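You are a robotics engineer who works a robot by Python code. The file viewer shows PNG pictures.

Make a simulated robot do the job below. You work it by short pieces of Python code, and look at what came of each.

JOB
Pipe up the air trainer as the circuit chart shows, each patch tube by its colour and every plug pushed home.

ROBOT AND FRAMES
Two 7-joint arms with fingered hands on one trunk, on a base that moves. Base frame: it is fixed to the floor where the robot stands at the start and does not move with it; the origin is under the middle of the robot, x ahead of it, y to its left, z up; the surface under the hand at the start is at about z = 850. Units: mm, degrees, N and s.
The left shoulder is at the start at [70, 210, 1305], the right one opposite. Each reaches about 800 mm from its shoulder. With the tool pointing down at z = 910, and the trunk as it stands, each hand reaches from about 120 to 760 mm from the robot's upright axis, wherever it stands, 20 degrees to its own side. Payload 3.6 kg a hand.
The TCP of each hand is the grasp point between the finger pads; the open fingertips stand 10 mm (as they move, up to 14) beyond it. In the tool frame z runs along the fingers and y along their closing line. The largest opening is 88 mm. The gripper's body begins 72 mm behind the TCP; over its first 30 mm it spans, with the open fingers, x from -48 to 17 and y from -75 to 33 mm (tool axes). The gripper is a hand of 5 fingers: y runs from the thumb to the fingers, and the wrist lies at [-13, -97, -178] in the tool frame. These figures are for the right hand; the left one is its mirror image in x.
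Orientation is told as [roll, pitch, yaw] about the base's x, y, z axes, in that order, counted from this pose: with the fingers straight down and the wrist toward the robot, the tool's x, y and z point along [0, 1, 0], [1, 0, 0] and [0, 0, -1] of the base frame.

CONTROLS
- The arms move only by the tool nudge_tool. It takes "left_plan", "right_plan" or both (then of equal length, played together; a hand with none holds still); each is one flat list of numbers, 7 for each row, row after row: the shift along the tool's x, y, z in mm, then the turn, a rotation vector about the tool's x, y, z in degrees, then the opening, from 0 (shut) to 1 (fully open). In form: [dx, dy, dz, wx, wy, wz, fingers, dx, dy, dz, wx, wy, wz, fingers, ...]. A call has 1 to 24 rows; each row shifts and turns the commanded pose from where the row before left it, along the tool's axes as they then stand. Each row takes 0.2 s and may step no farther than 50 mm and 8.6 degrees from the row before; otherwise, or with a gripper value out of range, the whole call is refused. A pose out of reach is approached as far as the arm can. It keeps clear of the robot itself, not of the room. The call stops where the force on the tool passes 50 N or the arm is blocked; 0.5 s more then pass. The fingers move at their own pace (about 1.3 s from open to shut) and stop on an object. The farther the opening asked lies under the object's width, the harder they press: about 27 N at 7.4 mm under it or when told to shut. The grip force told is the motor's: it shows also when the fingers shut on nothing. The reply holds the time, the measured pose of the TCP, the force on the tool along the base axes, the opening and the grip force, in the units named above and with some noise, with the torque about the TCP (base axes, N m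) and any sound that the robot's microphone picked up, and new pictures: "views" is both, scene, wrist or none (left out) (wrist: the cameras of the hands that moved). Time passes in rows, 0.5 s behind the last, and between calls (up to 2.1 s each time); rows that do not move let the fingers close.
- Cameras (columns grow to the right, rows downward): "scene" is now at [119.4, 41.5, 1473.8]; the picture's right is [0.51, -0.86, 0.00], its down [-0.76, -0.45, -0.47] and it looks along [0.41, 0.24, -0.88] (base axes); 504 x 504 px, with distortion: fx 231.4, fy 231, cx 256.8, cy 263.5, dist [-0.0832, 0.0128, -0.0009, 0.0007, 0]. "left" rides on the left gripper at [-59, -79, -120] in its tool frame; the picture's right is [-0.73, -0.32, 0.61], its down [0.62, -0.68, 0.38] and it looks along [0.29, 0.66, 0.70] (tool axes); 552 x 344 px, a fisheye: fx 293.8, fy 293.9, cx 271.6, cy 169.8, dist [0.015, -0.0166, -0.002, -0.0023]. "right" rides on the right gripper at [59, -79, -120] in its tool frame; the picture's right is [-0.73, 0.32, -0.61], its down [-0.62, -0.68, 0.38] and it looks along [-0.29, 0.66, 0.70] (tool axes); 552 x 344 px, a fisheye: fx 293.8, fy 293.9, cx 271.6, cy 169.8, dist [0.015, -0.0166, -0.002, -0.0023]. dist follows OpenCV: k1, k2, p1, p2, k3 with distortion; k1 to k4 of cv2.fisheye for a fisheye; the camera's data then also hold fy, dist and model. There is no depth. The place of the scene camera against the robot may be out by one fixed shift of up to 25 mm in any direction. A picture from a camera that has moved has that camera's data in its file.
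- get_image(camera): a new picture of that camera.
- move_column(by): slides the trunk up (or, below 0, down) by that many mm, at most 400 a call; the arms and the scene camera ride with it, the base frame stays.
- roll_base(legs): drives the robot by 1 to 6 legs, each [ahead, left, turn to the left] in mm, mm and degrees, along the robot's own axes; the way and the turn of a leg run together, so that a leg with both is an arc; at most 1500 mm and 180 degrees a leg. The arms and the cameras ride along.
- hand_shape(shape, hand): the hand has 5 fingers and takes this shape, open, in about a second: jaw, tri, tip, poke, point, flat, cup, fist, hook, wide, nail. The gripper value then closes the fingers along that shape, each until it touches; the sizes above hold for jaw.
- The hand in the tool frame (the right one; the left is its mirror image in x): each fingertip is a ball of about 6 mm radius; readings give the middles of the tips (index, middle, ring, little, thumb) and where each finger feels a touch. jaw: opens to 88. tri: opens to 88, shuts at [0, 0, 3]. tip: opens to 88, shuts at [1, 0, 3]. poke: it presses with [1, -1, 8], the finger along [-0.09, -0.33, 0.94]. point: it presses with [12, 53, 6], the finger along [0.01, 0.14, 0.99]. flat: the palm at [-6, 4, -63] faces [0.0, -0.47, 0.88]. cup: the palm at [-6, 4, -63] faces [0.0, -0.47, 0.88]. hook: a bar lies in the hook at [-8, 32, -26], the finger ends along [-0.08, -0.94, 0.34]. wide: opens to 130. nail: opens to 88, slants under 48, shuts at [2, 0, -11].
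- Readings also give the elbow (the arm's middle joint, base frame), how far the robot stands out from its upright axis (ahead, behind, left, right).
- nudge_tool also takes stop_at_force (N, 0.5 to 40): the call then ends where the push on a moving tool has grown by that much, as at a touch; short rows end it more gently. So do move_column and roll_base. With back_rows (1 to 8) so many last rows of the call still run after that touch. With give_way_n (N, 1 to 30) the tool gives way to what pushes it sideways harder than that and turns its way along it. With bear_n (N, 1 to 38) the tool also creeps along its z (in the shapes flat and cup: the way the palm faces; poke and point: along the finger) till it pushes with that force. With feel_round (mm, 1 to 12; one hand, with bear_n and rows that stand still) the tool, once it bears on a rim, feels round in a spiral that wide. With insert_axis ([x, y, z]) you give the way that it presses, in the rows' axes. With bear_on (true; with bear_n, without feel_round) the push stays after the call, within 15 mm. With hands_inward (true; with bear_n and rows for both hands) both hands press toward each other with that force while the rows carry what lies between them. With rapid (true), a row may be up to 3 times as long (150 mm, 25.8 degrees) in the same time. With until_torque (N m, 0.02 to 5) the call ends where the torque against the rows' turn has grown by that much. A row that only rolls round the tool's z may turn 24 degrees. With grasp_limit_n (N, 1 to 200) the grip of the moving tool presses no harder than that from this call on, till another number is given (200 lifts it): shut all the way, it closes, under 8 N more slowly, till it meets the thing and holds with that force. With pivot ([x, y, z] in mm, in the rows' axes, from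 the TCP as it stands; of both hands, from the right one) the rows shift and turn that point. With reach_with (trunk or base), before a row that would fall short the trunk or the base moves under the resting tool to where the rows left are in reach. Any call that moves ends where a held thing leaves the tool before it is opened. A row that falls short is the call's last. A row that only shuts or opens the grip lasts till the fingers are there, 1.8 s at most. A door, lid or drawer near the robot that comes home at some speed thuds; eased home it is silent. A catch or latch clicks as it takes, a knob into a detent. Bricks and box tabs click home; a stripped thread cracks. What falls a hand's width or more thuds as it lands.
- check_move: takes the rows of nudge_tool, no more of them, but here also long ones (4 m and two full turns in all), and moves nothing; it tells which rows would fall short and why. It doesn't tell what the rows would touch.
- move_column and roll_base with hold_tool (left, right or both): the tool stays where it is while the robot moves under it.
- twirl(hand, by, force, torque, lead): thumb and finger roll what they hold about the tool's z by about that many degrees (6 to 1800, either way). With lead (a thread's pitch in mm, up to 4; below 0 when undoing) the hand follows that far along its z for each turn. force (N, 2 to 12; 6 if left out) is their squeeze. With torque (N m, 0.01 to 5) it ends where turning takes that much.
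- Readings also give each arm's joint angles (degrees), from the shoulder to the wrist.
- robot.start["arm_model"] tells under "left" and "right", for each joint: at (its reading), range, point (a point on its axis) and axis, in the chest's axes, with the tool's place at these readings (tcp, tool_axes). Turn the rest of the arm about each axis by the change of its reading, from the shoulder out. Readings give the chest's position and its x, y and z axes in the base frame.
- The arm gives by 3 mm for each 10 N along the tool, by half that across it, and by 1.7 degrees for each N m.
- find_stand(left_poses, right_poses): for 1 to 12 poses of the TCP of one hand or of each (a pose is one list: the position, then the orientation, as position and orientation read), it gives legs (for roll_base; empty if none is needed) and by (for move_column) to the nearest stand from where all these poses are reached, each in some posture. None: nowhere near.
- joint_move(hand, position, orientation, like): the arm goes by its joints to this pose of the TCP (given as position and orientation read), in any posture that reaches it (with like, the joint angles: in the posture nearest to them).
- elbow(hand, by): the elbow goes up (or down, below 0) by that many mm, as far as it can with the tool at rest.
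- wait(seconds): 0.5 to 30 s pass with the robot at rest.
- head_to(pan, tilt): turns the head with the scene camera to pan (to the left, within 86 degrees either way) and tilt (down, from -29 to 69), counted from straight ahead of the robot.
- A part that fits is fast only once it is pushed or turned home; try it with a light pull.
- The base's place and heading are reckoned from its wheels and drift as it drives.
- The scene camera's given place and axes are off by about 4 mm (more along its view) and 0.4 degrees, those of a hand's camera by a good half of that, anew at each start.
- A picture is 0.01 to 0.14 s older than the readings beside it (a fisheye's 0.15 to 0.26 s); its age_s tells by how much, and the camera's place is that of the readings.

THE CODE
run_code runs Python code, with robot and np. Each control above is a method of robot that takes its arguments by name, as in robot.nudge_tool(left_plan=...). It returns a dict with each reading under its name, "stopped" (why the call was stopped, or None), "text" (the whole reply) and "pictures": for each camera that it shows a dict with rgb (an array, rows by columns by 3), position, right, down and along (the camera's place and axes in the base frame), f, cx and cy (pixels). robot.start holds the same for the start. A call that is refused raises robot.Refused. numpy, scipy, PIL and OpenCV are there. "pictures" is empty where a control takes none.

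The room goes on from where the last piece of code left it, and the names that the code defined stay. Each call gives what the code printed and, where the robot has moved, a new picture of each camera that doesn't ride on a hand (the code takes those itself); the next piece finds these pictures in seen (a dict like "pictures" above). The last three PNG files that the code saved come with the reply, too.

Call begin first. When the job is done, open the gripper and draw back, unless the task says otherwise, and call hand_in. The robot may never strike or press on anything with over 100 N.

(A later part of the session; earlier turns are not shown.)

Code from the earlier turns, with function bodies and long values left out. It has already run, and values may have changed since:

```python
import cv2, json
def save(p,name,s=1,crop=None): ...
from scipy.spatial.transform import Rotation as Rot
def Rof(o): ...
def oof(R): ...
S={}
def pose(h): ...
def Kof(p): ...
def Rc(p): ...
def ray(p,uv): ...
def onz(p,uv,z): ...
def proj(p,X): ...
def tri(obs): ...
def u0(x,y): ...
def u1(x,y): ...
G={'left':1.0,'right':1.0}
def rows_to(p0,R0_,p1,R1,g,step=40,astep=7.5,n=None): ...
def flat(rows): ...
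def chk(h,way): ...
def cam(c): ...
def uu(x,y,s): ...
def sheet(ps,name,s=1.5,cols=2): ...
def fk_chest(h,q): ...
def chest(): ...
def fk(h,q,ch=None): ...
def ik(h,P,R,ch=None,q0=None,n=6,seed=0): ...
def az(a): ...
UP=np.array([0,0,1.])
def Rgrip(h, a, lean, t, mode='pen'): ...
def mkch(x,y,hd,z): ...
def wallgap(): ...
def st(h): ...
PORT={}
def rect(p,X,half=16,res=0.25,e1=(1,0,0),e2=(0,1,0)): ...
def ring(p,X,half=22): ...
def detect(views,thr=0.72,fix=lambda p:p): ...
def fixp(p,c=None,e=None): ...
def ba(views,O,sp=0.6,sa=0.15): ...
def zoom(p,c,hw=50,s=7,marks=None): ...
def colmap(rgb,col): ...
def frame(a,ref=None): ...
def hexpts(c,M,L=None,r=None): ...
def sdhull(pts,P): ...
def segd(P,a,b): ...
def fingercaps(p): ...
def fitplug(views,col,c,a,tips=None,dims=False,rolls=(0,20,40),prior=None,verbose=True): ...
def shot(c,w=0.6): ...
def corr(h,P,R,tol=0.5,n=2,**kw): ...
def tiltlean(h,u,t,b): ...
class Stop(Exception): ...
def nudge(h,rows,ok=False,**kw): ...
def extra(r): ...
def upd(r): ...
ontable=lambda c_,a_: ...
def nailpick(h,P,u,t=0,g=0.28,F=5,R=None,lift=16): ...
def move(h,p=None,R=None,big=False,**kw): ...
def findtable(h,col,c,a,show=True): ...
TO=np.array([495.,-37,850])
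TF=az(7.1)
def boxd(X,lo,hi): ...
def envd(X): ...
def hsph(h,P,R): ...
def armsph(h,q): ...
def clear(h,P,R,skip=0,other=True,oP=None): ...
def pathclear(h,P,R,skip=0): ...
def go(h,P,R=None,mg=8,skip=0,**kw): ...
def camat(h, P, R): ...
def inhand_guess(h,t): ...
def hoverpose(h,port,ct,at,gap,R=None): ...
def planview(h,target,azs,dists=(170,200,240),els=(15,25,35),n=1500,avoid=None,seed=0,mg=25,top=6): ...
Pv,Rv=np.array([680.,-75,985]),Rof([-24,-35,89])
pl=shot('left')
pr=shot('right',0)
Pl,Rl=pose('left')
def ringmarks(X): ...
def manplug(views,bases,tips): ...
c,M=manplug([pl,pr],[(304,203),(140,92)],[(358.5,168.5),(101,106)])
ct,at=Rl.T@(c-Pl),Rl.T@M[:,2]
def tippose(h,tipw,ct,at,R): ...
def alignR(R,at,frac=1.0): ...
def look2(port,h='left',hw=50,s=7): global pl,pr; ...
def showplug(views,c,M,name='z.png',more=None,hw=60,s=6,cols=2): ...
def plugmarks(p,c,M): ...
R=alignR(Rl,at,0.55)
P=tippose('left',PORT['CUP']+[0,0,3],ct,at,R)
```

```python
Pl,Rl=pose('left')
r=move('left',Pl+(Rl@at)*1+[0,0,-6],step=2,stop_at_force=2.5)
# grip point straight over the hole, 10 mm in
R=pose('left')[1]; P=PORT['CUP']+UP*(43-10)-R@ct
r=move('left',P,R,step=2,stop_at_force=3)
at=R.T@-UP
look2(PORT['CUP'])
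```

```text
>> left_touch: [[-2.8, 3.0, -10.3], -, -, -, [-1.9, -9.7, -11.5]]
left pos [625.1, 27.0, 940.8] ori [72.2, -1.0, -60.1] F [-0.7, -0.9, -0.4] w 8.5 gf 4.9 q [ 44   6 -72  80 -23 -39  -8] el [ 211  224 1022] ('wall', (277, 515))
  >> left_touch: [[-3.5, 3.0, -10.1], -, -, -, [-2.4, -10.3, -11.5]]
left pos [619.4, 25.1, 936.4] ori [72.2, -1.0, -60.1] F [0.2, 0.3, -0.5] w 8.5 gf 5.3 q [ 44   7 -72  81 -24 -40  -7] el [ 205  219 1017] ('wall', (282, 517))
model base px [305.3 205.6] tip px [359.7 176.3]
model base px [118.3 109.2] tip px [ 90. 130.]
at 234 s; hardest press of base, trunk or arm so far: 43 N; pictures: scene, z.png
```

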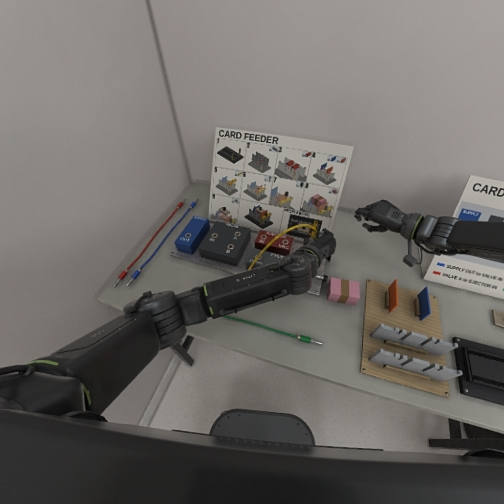

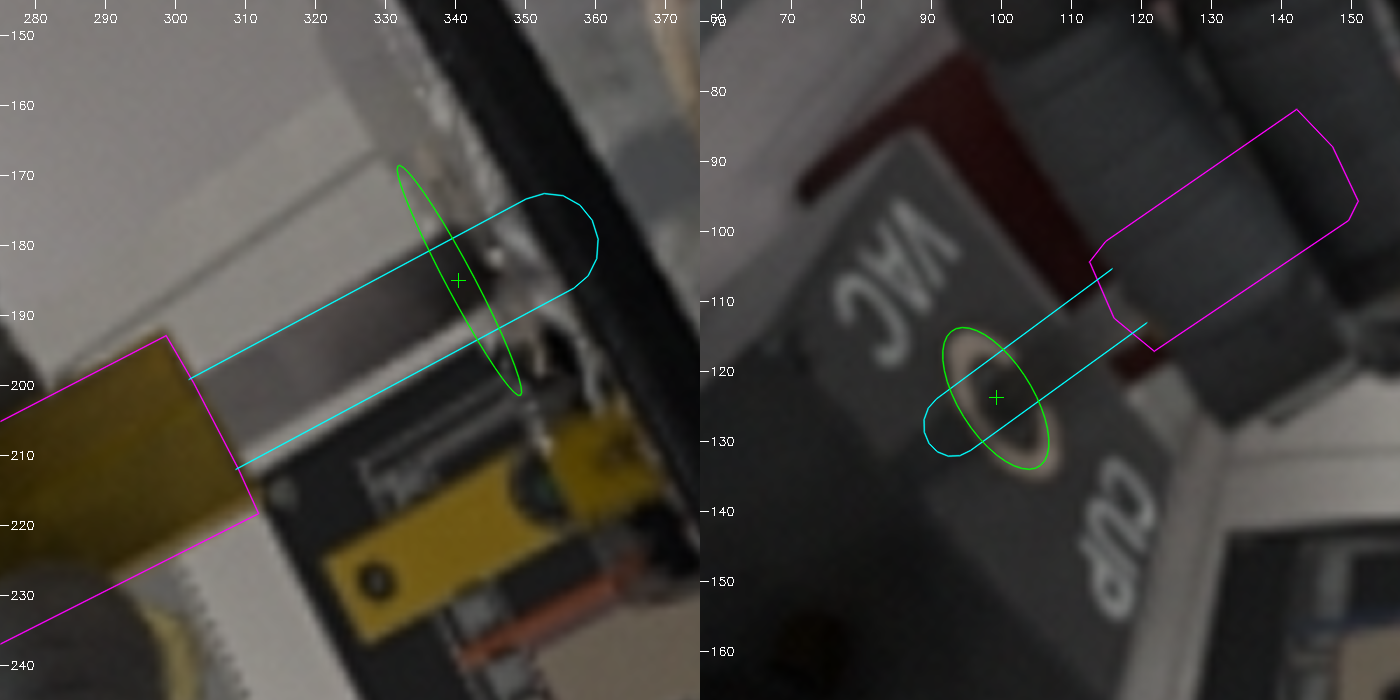

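```python
gt=np.array([-2.8,-3.7,-10.6])
move('left',d=[0,0,-5],step=2,stop_at_force=3)
P0,Ra=pose('left'); gw=P0+Ra@gt; gw[:2]=PORT['CUP'][:2]
R=Rof([63,0,-59]); move('left',gw-R@gt,R,astep=2.5,stop_at_force=4)
at=R.T@-UP; ct=gt+3*at
print(clear('left',pose('left')[0]-[0,0,15],R,1))
for k in range(5):
    r=move('left',d=[0,0,-3],step=1.5,stop_at_force=4,hold=0)
    P0,Ra=pose('left'); print('   depth',round(PORT['CUP'][2]-(P0+Ra@(ct+43*at))[2],1))
    if r['stopped']: break
look2(PORT['CUP'])
```

```text
>> left_touch: [[-2.8, 3.1, -11.6], -, -, -, [-0.9, -10.5, -10.9]] | stopped in row 3 (left hand): the force on the tool changed by as much as was asked
left pos [618.7, 24.4, 934.5] ori [72.1, -0.9, -60.0] F [0.3, 0.2, 1.3] w 8.5 gf 5.5 q [ 43   6 -72  80 -25 -40  -7] el [ 205  221 1018] ('wall', (280, 518))
  >> left_touch: [[-2.5, 3.1, -11.3], -, -, -, [-1.5, -9.8, -11.4]]
left pos [620.4, 24.3, 932.2] ori [63.2, 0.4, -59.0] F [-0.5, -1.3, 1.0] w 8.5 gf 4.8 q [ 47   6 -72  81  -9 -44 -12] el [ 224  227 1033] ('wall', (277, 517))
{'table': 42.10947504163198, 'trainer': 9.491969522340604, 'card': 71.2276605297276, 'wall': 509.592728019428, 'back': 198.41729869409954, 'pink': 42.12669505529118, 'board': 84.0777546929311, 'chart': 275.23740037078454, 'other': 75.84652556157279}
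  >> left_touch: [[-2.2, 2.4, -11.3], -, -, -, [-0.6, -10.0, -11.8]]
left pos [620.8, 25.0, 930.4] ori [63.2, 0.4, -59.0] F [0.9, -0.7, 4.9] w 8.6 gf 4.7 q [ 47   6 -72  81  -9 -44 -12] el [ 221  223 1032] ('wall', (280, 518))
   depth 14.4
  >> left_touch: [[-3.9, 4.0, -9.5], -, -, -, [-0.8, -8.9, -11.2]]
left pos [619.2, 24.9, 928.3] ori [63.2, 0.4, -59.0] F [0.3, -0.2, 5.3] w 6.7 gf 5.4 q [ 47   6 -72  80  -9 -43 -12] el [ 220  223 1032] ('wall', (280, 517))
   depth 16.5
  >> left_touch: [[-3.6, 3.8, -10.3], -, -, -, [-1.6, -9.0, -11.1]]
left pos [620.1, 25.0, 925.6] ori [63.1, 0.5, -59.0] F [0.1, -0.9, 4.6] w 6.7 gf 4.5 q [ 47   6 -72  80 -10 -43 -11] el [ 218  222 1030] ('wall', (281, 517))
   depth 19.2
  >> left_touch: [[-3.6, 3.8, -10.2], -, -, -, [-1.4, -8.1, -10.7]]
left pos [619.5, 24.3, 922.7] ori [63.2, 0.4, -59.0] F [-0.4, -1.0, 6.4] w 6.7 gf 5.9 q [ 46   6 -72  79 -10 -42 -11] el [ 218  222 1029] ('wall', (281, 517))
   depth 22.1
  >> left_touch: [[-4.2, 4.9, -9.2], -, -, -, [-2.3, -10.3, -11.7]]
left pos [618.2, 24.2, 919.9] ori [63.3, 0.4, -59.0] F [1.4, -1.7, 6.3] w 6.8 gf 4.5 q [ 46   6 -72  79 -11 -42 -11] el [ 216  221 1030] ('wall', (281, 518))
   depth 25.0
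model base px [306.2 205.4] tip px [359.7 181.4]
model base px [103.1 120.1] tip px [ 76.8 140.2]
at 241 s; hardest press of base, trunk or arm so far: 43 N; pictures: scene, z.png
```

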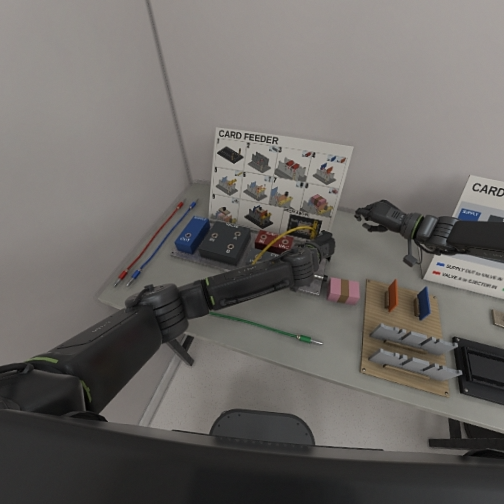

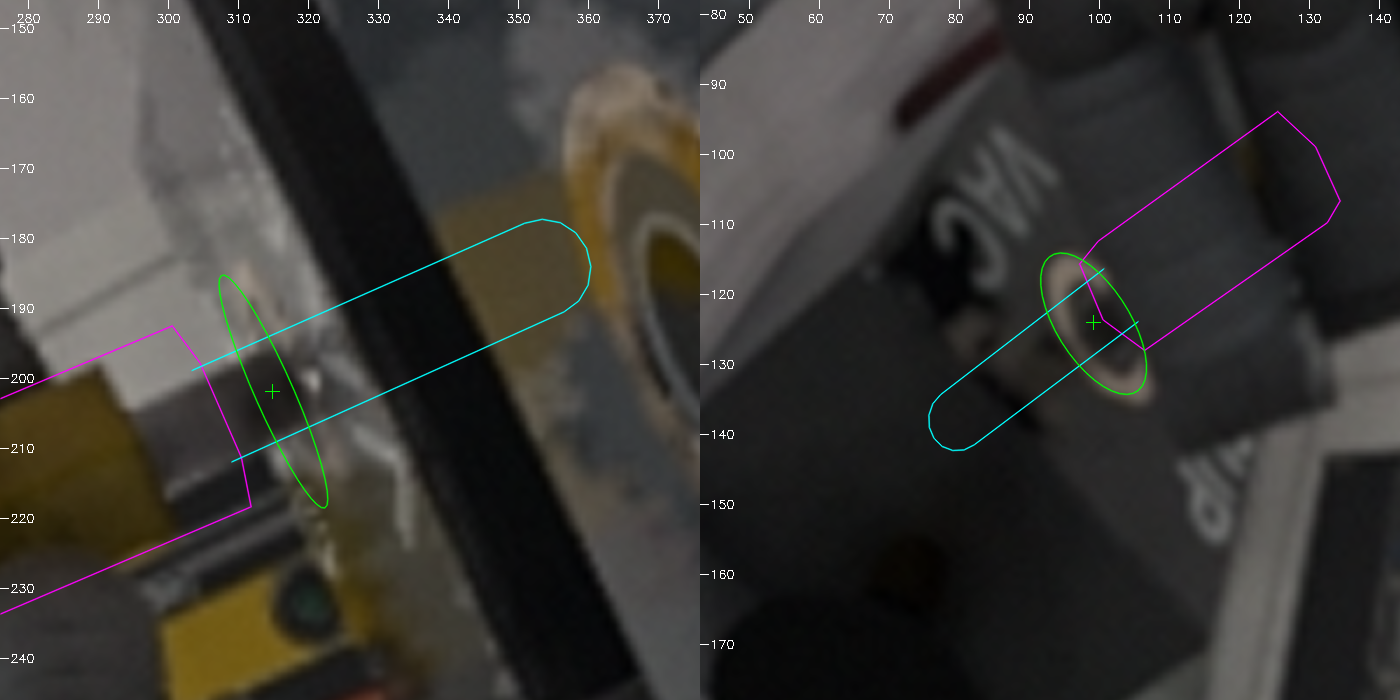

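```python
R=Rof([61,0,-59])
G['left']=0.26; nudge('left',[[0]*6+[.26]])
tp=np.array(S['left_fingertips']); mid=(tp[0]+tp[4])/2; print(mid)
gap=11.5; P=PORT['CUP']+UP*(gap+18)-R@mid
move('left',P,R,step=4); corr('left',P,R,n=1)
def view2(port,name='z.png',hw=55,s=6):
    global pl,pr
    pl=shot('left'); pr=shot('right',0); ims=[]
    for p in(pl,pr):
        mk=ringmarks(port)(p); sd=np.cross(UP,port-p['position']); sd/=np.linalg.norm(sd)
        for z in(0,5,10,15,20,25,30): mk.append((proj(p,[port+UP*z+sd*9,port+UP*z+sd*(14 if z%10==0 else 11)]),(0,255,255)))
        ims.append(zoom(p,proj(p,port+UP*16),hw,s,mk)[0])
    if name: sheet(ims,name,1)
    return ims
i0=view2(PORT['CUP'],None)
G['left']=0; nudge('left',[[0]*6+[0]]*3,grasp_limit_n=20); st('left')
i1=view2(PORT['CUP'],None); sheet(i0+i1,'z.png',1)
```

```text
>> left_mean force: [-0.6, -0.88, 0.71] | left_touch: [-, [9.6, -1.6, -20.9], -, -, -] | right_mean force: [-0.1, 0.05, 0.14]
[ -2.05   0.2  -11.05]
  >> left_touch: [-, [10.5, 2.2, -19.6], -, -, -]
left pos [616.1, 26.0, 923.0] ori [61.2, 0.1, -59.2] F [-2.9, -7.2, 0.1] w 22.9 gf 0.1 q [ 47   7 -72  81  -7 -43 -12] el [ 217  231 1031] ('wall', (272, 512))
  >> left_touch: [-, [8.6, 3.3, -21.3], -, -, -]
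  >> left_mean force: [-4.25, -4.51, 1.03] | left_touch: [[-3.4, 9.3, -9.4], -, -, -, [-4.6, -3.7, -7.7]] | right_mean force: [0.1, 0.14, -0.11]
left pos [617.8, 30.1, 926.7] ori [60.5, -0.3, -58.6] F [-2.7, -3.4, 1.5] w 11.9 gf 19.6 q [ 47   7 -72  81  -6 -43 -12] el [ 216  230 1030] ('wall', (272, 511))
at 249 s; hardest press of base, trunk or arm so far: 43 N; pictures: scene, z.png
```

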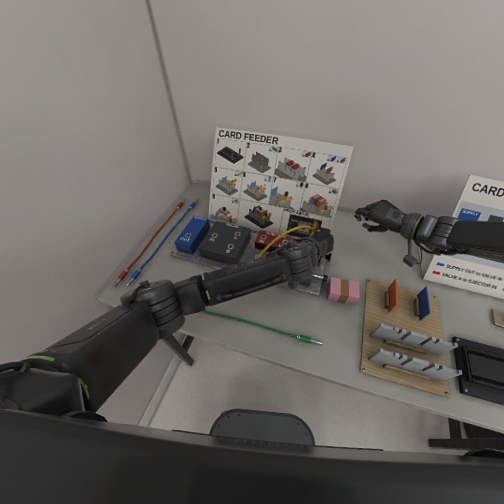

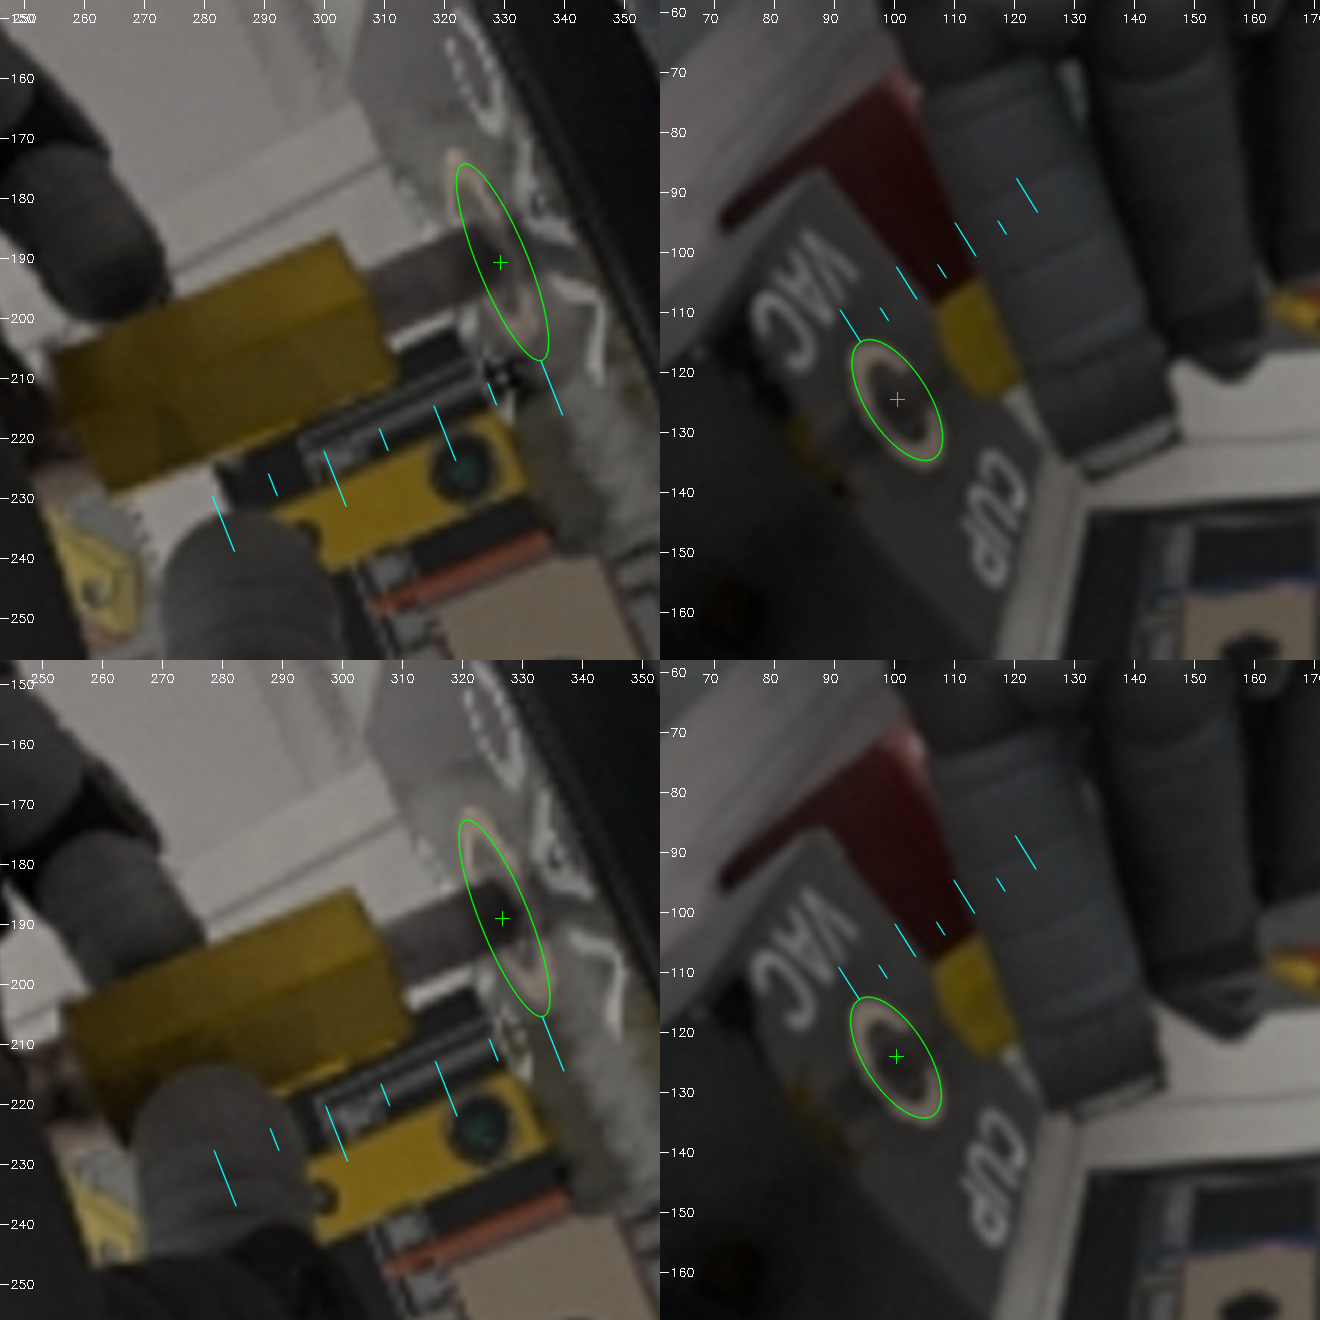

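```python
def rel(h,d,**kw):
    R=pose(h)[1]; return nudge(h,[list(R.T@np.array(d,float))+[0,0,0,G[h]]],**kw)
def meanF(h,s=0.5):
    r=upd(robot.wait(seconds=s)); return np.array(S.get(h+'_mean force',S[h+'_contact_force']))
def quiet(r):
    out=[l.split('; the commanded')[0] for l in r['text'].split('\n') if not(l.split(':')[0] in robot.start or l.startswith(('hardest','stops so far')) or 'joints allow' in l or 'mean force' in l or '_touch' in l)]
    if out: print('  >>',' | '.join(out))
extra=quiet
F=meanF('left'); print(F)
for k in range(9):
    side=np.r_[F[:2],0]*0.15
    r=rel('left',side+[0,0,-2],stop_at_force=15); F=meanF('left'); print(k,S['left_position'],F,S['left_grip_width'],S.get('left_touch'))
    if F[2]>22 or r['stopped']: break
view2(PORT['CUP']);
```

```text
[-2.22 -3.52  1.46]
0 [617.9, 30.1, 926.3] [-2.47 -2.94  4.91] 11.9 [[-3.1, 9.1, -9.9], None, None, None, [-3.9, -3.9, -9.2]]
1 [618.4, 29.4, 925.1] [-0.58 -1.32  8.52] 11.9 [[-2.8, 8.8, -9.1], None, None, None, [-3.1, -3.5, -9.5]]
2 [617.6, 29.2, 924.3] [-0.51 -1.3   9.45] 11.8 [[-2.7, 9.4, -9.0], None, None, None, [-3.0, -4.5, -9.1]]
3 [616.6, 29.7, 924.2] [ 0.25 -0.48 10.8 ] 11.8 [[-3.0, 9.0, -9.2], None, None, None, [-1.3, -4.0, -8.5]]
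4 [617.4, 29.6, 922.5] [ 0.57 -0.51 12.63] 11.8 [[-3.1, 9.5, -8.8], None, None, None, [-1.6, -3.5, -8.6]]
5 [617.6, 29.3, 918.4] [ 0.54 -0.49  9.66] 11.8 [[-4.2, 10.3, -9.7], None, None, None, [-2.8, -4.6, -10.1]]
6 [617.7, 29.2, 917.4] [ 0.66 -1.1  10.32] 11.4 [[-5.0, 9.0, -7.7], None, None, None, [-2.2, -3.5, -9.8]]
7 [617.3, 28.0, 915.4] [ 0.04 -0.57 10.71] 11.4 [[-5.1, 8.4, -7.8], None, None, None, [-2.1, -3.9, -9.8]]
8 [618.1, 27.1, 915.0] [-0.24 -0.11 10.69] 11.4 [[-5.2, 9.0, -9.1], None, None, None, [-2.3, -3.9, -9.8]]
at 261 s; hardest press of base, trunk or arm so far: 43 N; pictures: scene, z.png
```

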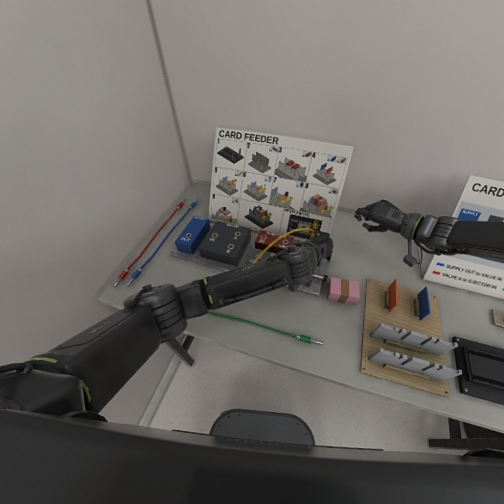

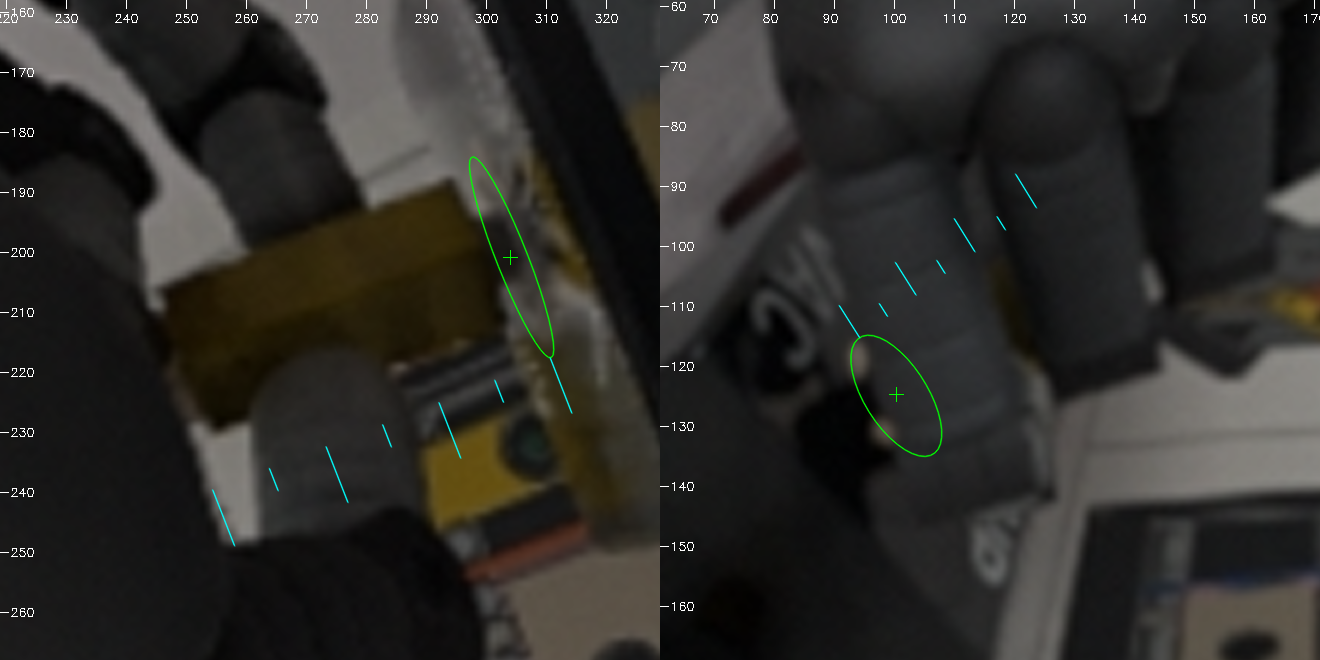

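```python
for k in range(7):
    side=np.r_[F[:2],0]*0.15
    r=rel('left',side+[0,0,-1.6],stop_at_force=15); F=meanF('left'); print(k,S['left_position'],F,S['left_grip_width'],S.get('left_touch'))
    if F[2]>20 or r['stopped']: break
view2(PORT['CUP']);
```

```text
0 [618.2, 28.3, 911.8] [-0.04  0.08 10.69] 11.4 [[-5.5, 9.0, -8.4], None, None, None, [-2.7, -4.3, -10.0]]
  >> heard: snap
1 [618.0, 29.2, 910.3] [ 0.05 -0.3  10.5 ] 11.4 [[-4.5, 8.6, -7.9], None, None, None, [-1.6, -3.3, -9.7]]
2 [618.0, 27.5, 911.1] [-0.96 -0.32 12.34] 11.4 [[-6.1, 8.5, -8.1], None, None, None, [-1.2, -3.7, -10.2]]
3 [618.1, 27.7, 909.7] [-0.06  0.09 14.11] 11.9 [[-5.2, 8.7, -7.3], None, None, None, [0.1, -4.1, -10.2]]
4 [617.7, 28.3, 907.6] [-1.08 -0.68 15.34] 12.2 [[-5.3, 9.0, -8.4], None, None, None, [1.3, -4.2, -12.6]]
5 [618.3, 27.8, 906.8] [-0.16  0.99 18.28] 12.1 [[-5.5, 9.3, -8.1], [8.2, 2.5, -25.6], None, None, [0.4, -3.6, -12.2]]
6 [617.3, 28.5, 905.7] [ 0.85 -0.18 18.51] 11.2 [[-5.3, 9.2, -7.4], [9.4, 3.3, -26.6], None, None, [1.8, -4.4, -12.4]]
at 269 s; hardest press of base, trunk or arm so far: 43 N; pictures: scene, z.png
```

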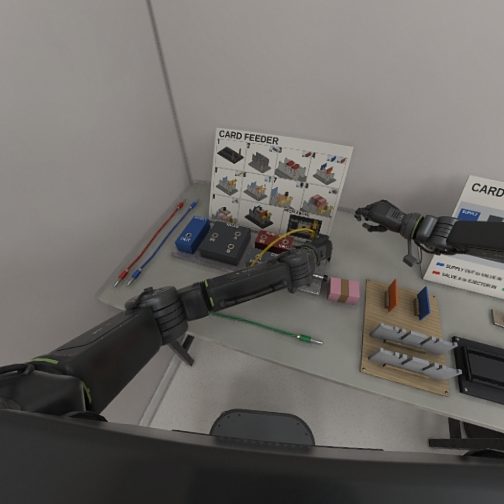

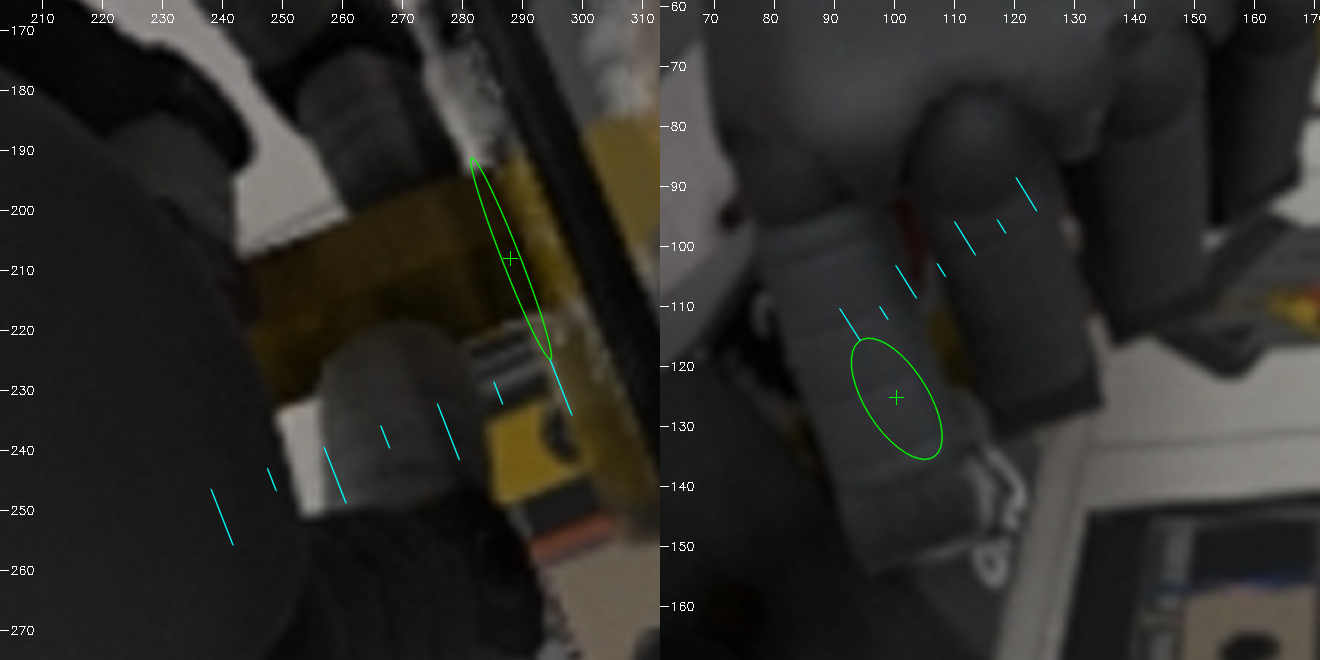

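```python
def unload(h,pull=0.0):
    for k in range(12):
        F=meanF(h)
        if F[2]<1.5-pull: break
        rel(h,np.r_[F[:2]*.15,np.clip((F[2]+pull)*0.35,0.8,4)])
    print('unloaded',S[h+'_position'],F)
def release(h,back=45,up=25,g=0.3):
    G[h]=g; nudge(h,[[0]*6+[g]]); R=pose(h)[1]; l=-R[:,2]*[1,1,0]; l/=np.linalg.norm(l)
    move(h,d=l*15+UP*6,step=5,stop_at_force=6,quiet=True); move(h,d=l*(back-15)+UP*(up-6),step=10)
unload('left',4); i0=view2(PORT['CUP'],None)
F=meanF('left'); rel('left',[0,0,F[2]*0.35])
release('left')
i1=view2(PORT['CUP'],None); sheet(i0+i1,'z.png',1)
go('left',[470,60,1010],[40,0,-50])
save(cam('scene'),'s.png',4,(90,130,410,350))
```

```text
unloaded [618.1, 29.0, 919.1] [-0.09 -0.31 -2.56]
left pos [579.4, 5.5, 943.0] ori [60.7, 0.0, -58.7] F [-0.5, 0.1, 0.1] w 25.9 gf 0.1 q [ 44   8 -72  92  -8 -52 -13] el [ 209  231 1021] ('wall', (270, 530))
left pos [470.6, 61.4, 1009.5] ori [40.1, 0.0, -49.9] F [-0.7, 0.6, -0.8] w 25.9 gf 0.1 q [ 49  22 -65 123  18 -81  -5] el [ 189  300 1050] ('wall', (199, 465))
at 290 s; hardest press of base, trunk or arm so far: 43 N; pictures: scene, z.png, s.png
```

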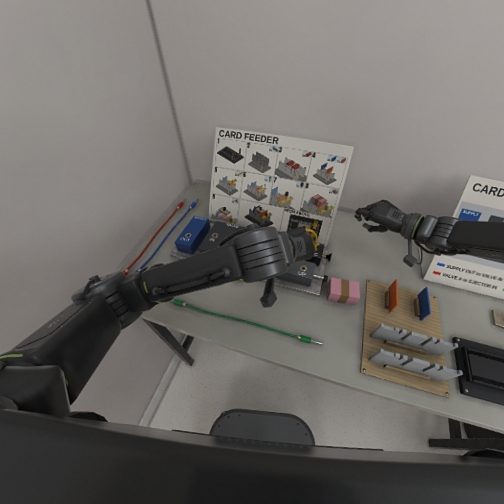

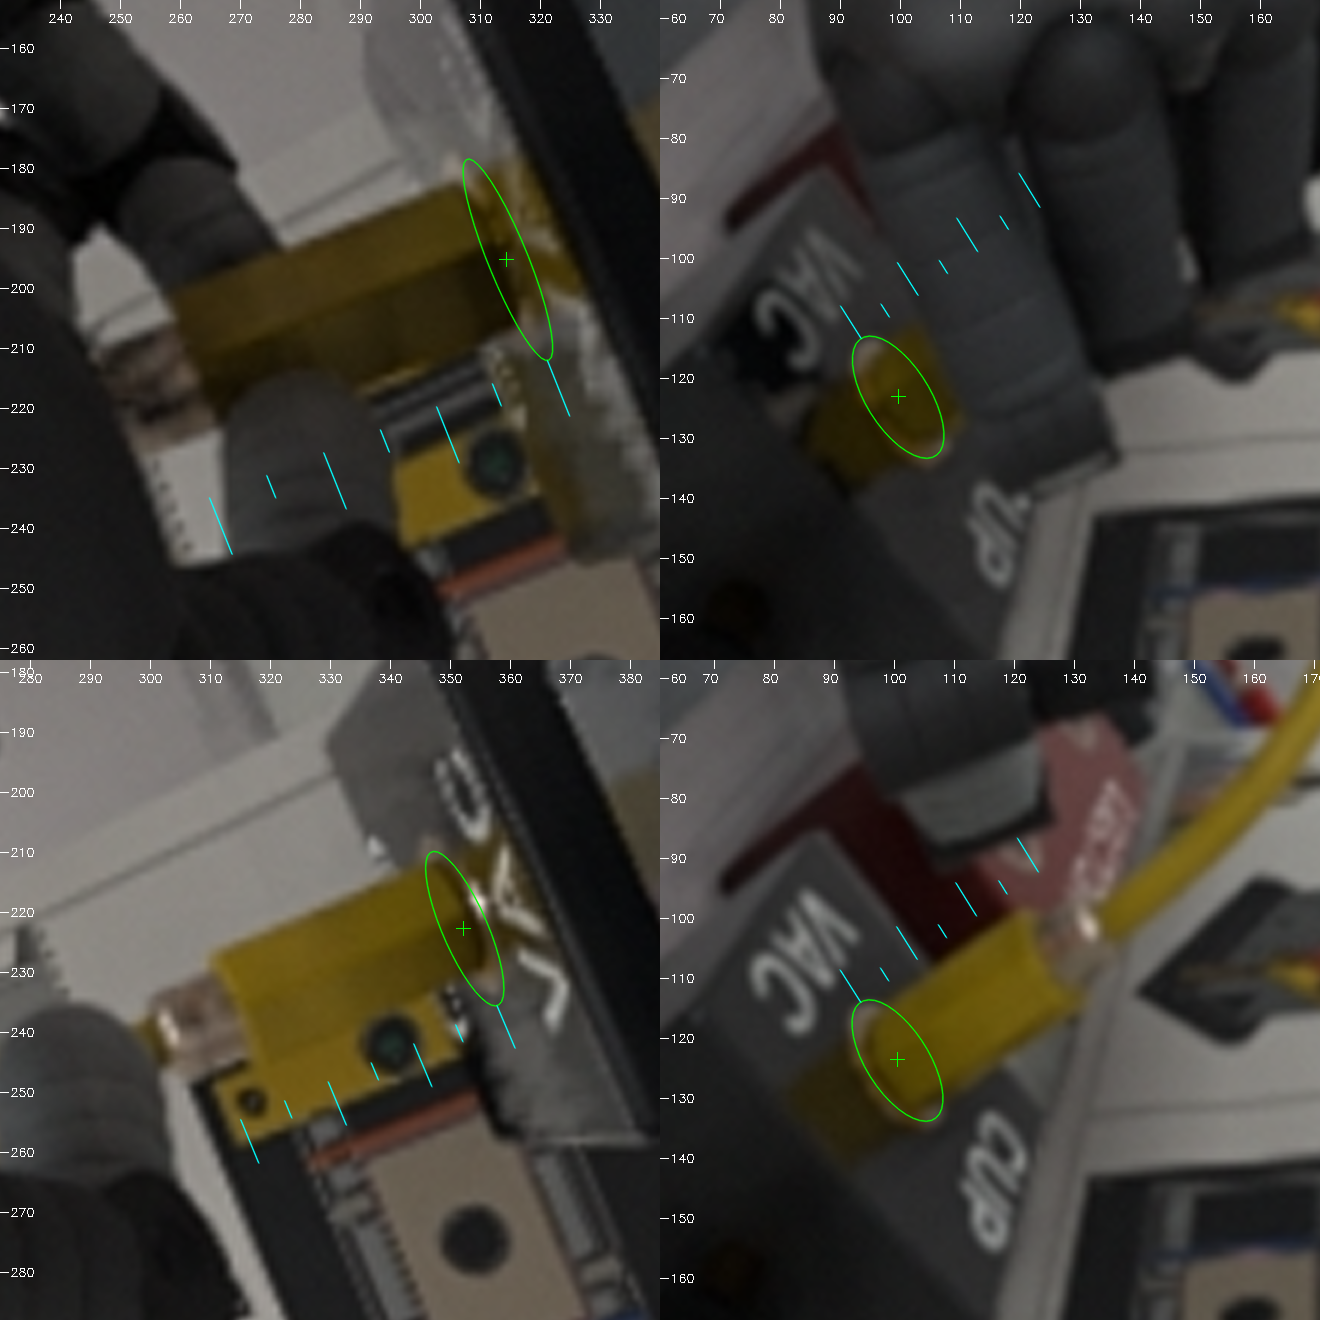

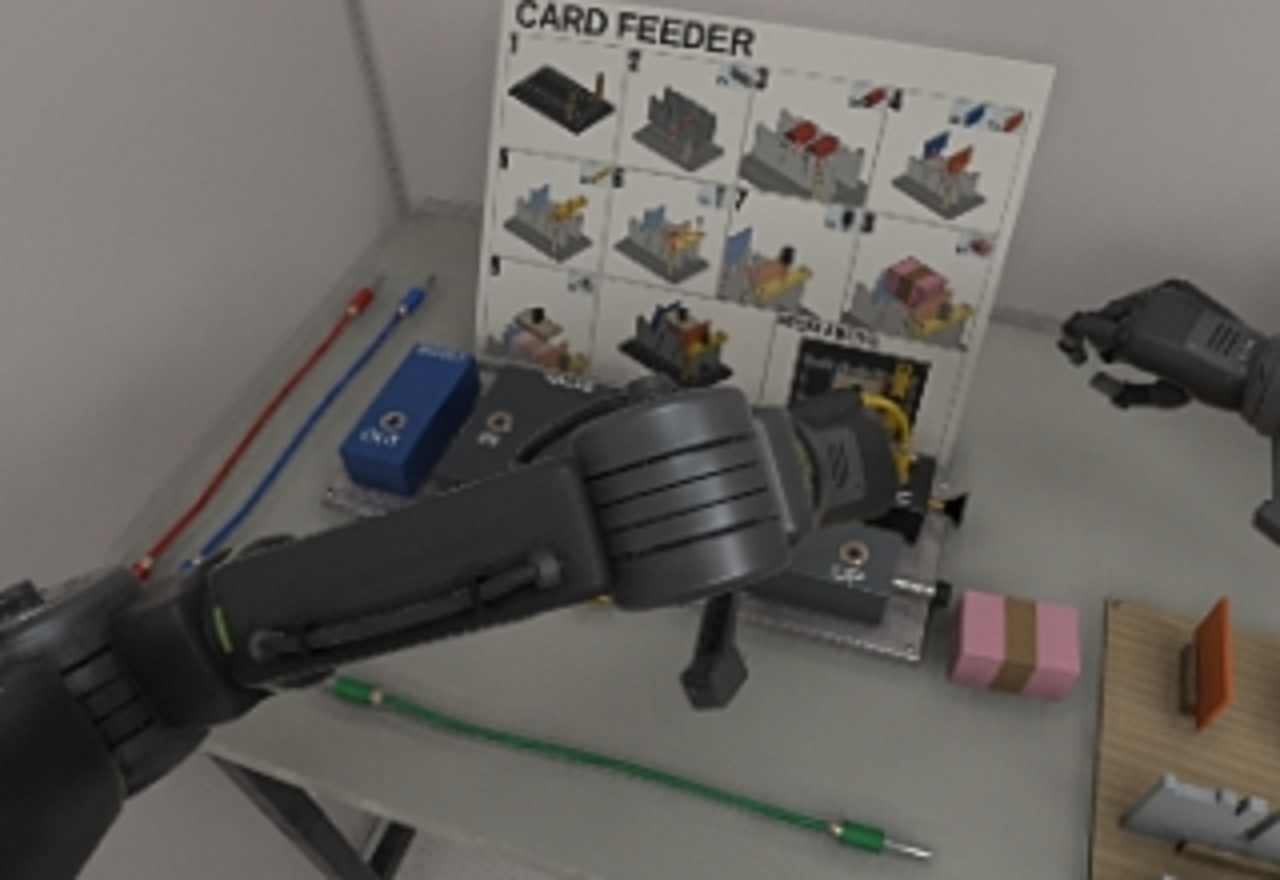

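```python
go('left',[400,280,1000],[10,0,-25])
pl=shot('left'); save(pl,'l.png',2.5)
go('right',[590,-170,1040],[-10,-15,60]); go('right',[480,-30,1030],[-10,0,70])
pr=shot('right'); save(pr,'r.png',2.5)
save(cam('scene'),'s.png',4,(90,130,410,350))
```

```text
left pos [399.0, 281.2, 999.0] ori [9.7, 0.1, -25.2] F [-0.7, 0.3, 0.1] w 25.9 gf 0.0 q [ 53  64 -58 121  62 -61   7] el [  41  435 1154] ('wall', (47, 225))
  >> right hand out of reach, approached as far as the arm can: row 4 (row 4: joint 3, 5 at its end (1 is at the shoulder); short by 19.0 mm and 4.0 degrees)
right pos [618.3, -139.7, 1018.1] ori [-13.1, -22.7, 68.4] F [-0.7, 0.6, 0.1] w 10.0 gf 0.0 q [ 122   66 -147  109 -144   -1 -136] el [ 363 -469 1287] 
right pos [481.1, -29.3, 1031.0] ori [-10.0, -0.1, 69.9] F [0.8, 0.4, -0.2] w 10.0 gf 0.1 q [ 117   48 -126  128 -120   40 -138] el [ 416 -385 1322]
at 297 s; hardest press of base, trunk or arm so far: 43 N; pictures: scene, l.png, r.png, s.png
```

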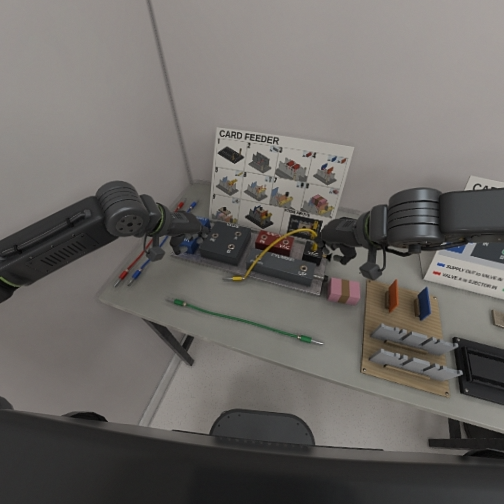

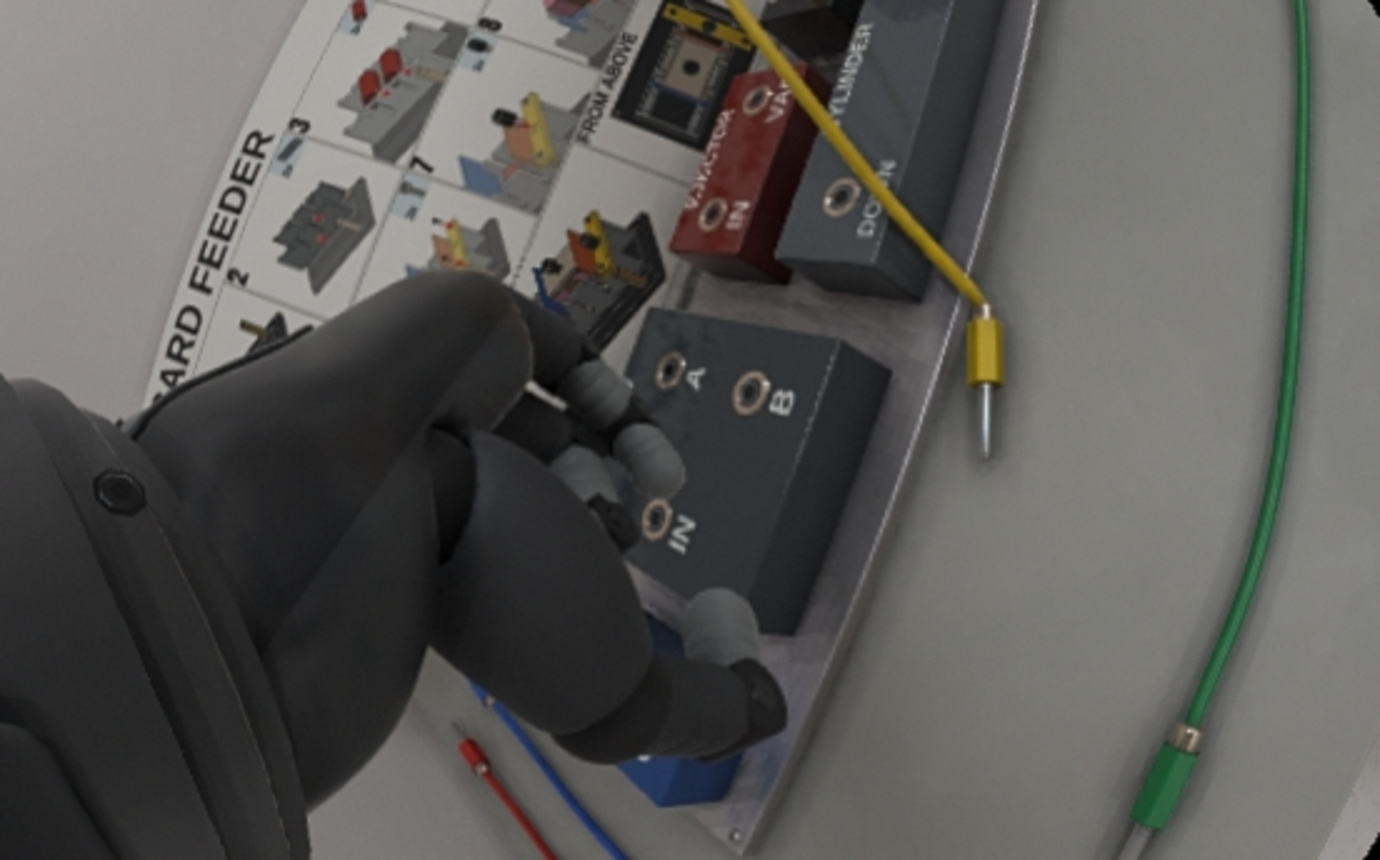

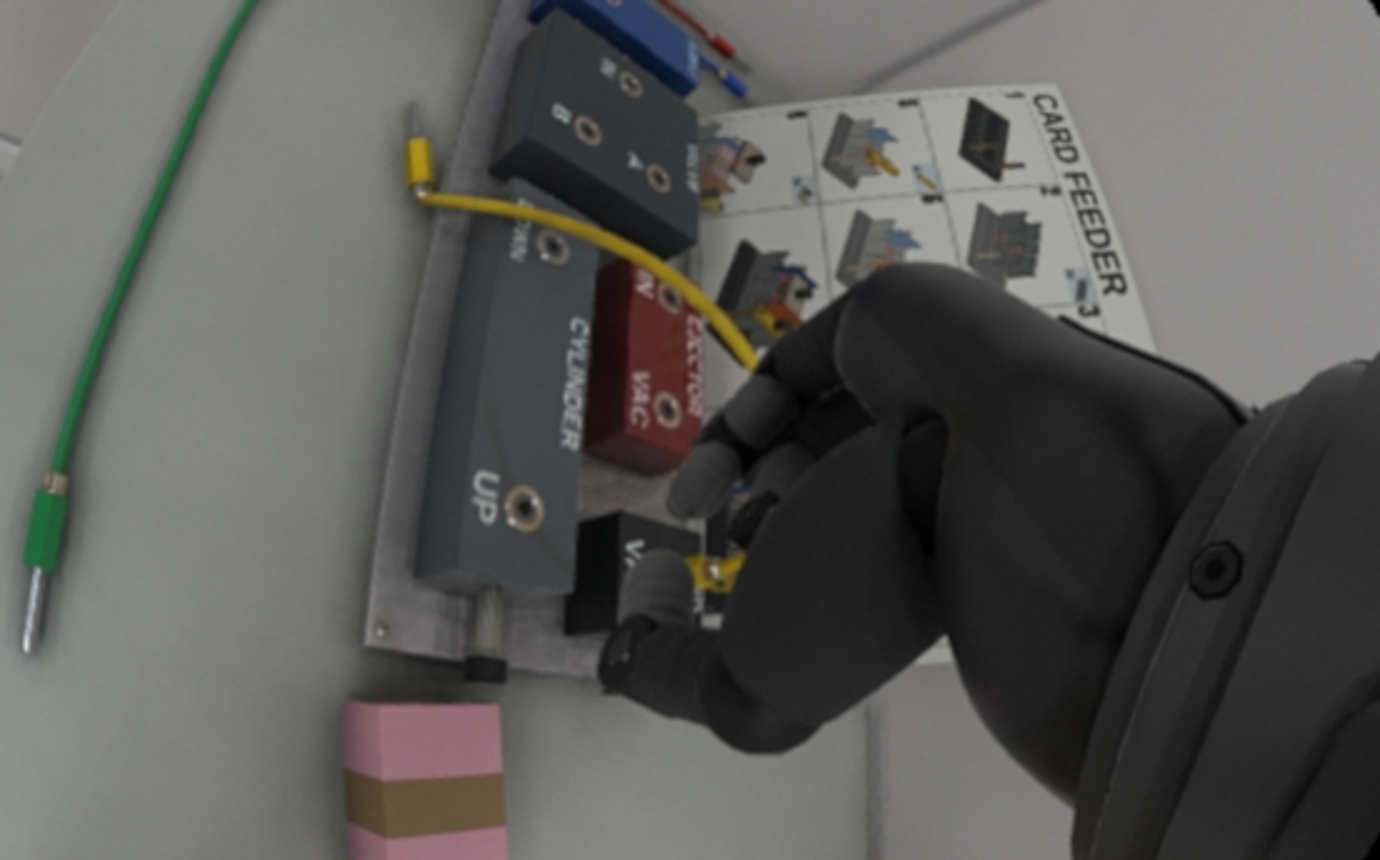

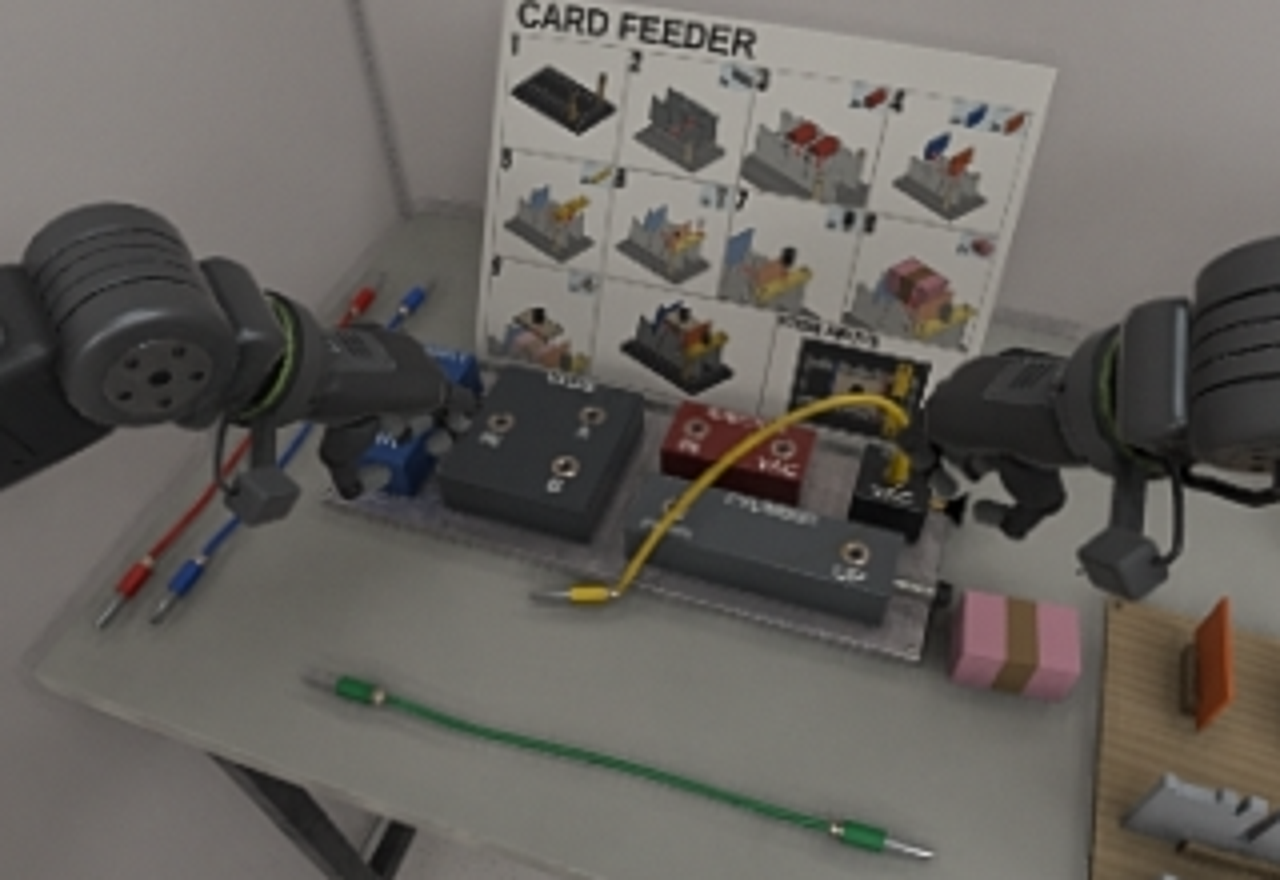

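```python
def samp(m,uv):
    uv=np.array(uv,np.float32).reshape(1,-1,2); return cv2.remap(m.astype(np.float32),uv[...,0],uv[...,1],cv2.INTER_LINEAR,borderValue=0).ravel()
def tubept(pa_,uv,pb_,col,zr=(850,1100)):
    d=ray(pa_,uv); s=np.arange(40,600,.5); X=pa_['position']+s[:,None]*d; X=X[(X[:,2]>zr[0])&(X[:,2]<zr[1])]
    v=samp(cv2.GaussianBlur(colmap(pb_['rgb'],col),(0,0),1.2),proj(pb_,X)); return X[v.argmax()],v.max()
TP_=[]
for uv in [(985,303),(960,278),(920,238),(880,190),(840,140),(800,92),(760,40),(737,8)]:
    X,v=tubept(pl,uu(*uv,2.5),pr,'y'); TP_.append(X); print(X,round(v))
c,M=fitplug([pl,pr],'y',onz(pl,uu(985,352,2.5),856.5),az(115))
print('to plate edge',(c-TO)@TF)
```

```text
[444.39 178.74 876.04] 110
[461.9  170.58 872.82] 72
[473.66 164.37 891.6 ] 80
[485.23 155.2  911.08] 76
[496.98 144.76 929.9 ] 78
[509.86 133.77 947.13] 79
[524.1  119.9  964.73] 87
[534.92 109.21 974.27] 84
fit cost 0.0061 c [445.81 193.53 859.86] a [-0.52  0.83  0.2 ] az 122.0 el 11.6 dims [26.    6.93]
to plate edge -20.314503893958236
at 297 s; hardest press of base, trunk or arm so far: 43 N; pictures: none, as the robot has not moved
```

```python
go('left',[370,350,1010],[10,0,-25])
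Xp=(TP_[4]*.7+TP_[5]*.3); a=TP_[3]-TP_[5]; a/=np.linalg.norm(a)
Rr=Rgrip('right',a,UP,25); Pr=Xp-Rr@np.array([1.5,0,-13]); print(Pr,oof(Rr),clear('right',Pr,Rr))
G['right']=0.35; nudge('right',[[0]*6+[.35]])
go('right',[460,110,1040],Rr); go('right',Pr-Rr[:,2]*45,Rr,step=20); corr('right',Pr-Rr[:,2]*45,Rr,n=1)
go('right',Pr,Rr,step=10,mg=3); corr('right',Pr,Rr,n=1)
pr=shot('right'); pl=shot('left',0)
sheet([zoom(p,proj(p,Xp),90,4,[(proj(p,TP_[1:]),(0,255,255)),(proj(p,Xp),(255,0,0))])[0] for p in(pl,pr)],'z.png',1)
```

```text
left pos [369.2, 350.9, 1007.8] ori [10.2, -0.1, -24.7] F [0.6, 0.3, -0.2] w 25.9 gf 0.0 q [ 50  75 -54 118  74 -54  -7] el [ -13  447 1184] ('wall', (28, 152))
[505.7  137.24 923.67] [-22.84   0.    48.97] {'table': 69.04011904710069, 'trainer': 17.04011904710069, 'card': 148.16485056214935, 'wall': 419.71756610140164, 'back': 270.17441934271574, 'pink': 167.2062505302312, 'board': 235.07072718496835, 'chart': 426.18869065932785, 'other': 151.56253280806754}
right pos [458.5, 109.8, 1036.7] ori [-23.0, 0.0, 49.0] F [-0.1, 0.0, -0.5] w 30.5 gf 0.0 q [ 110   10 -115  112 -123   72 -105] el [ 433 -180 1332] 
right pos [492.6, 149.0, 967.0] ori [-23.0, 0.3, 49.1] F [-0.8, 0.4, -0.9] w 30.5 gf 0.0 q [ 100    3 -120   95 -129   66 -107] el [ 432 -142 1277] 
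right pos [504.6, 137.0, 926.3] ori [-22.5, 0.0, 49.1] F [0.7, 0.5, -0.1] w 30.5 gf 0.1 q [  94    5 -120   94 -135   64 -107] el [ 437 -154 1240]
at 306 s; hardest press of base, trunk or arm so far: 43 N; pictures: scene, z.png
```

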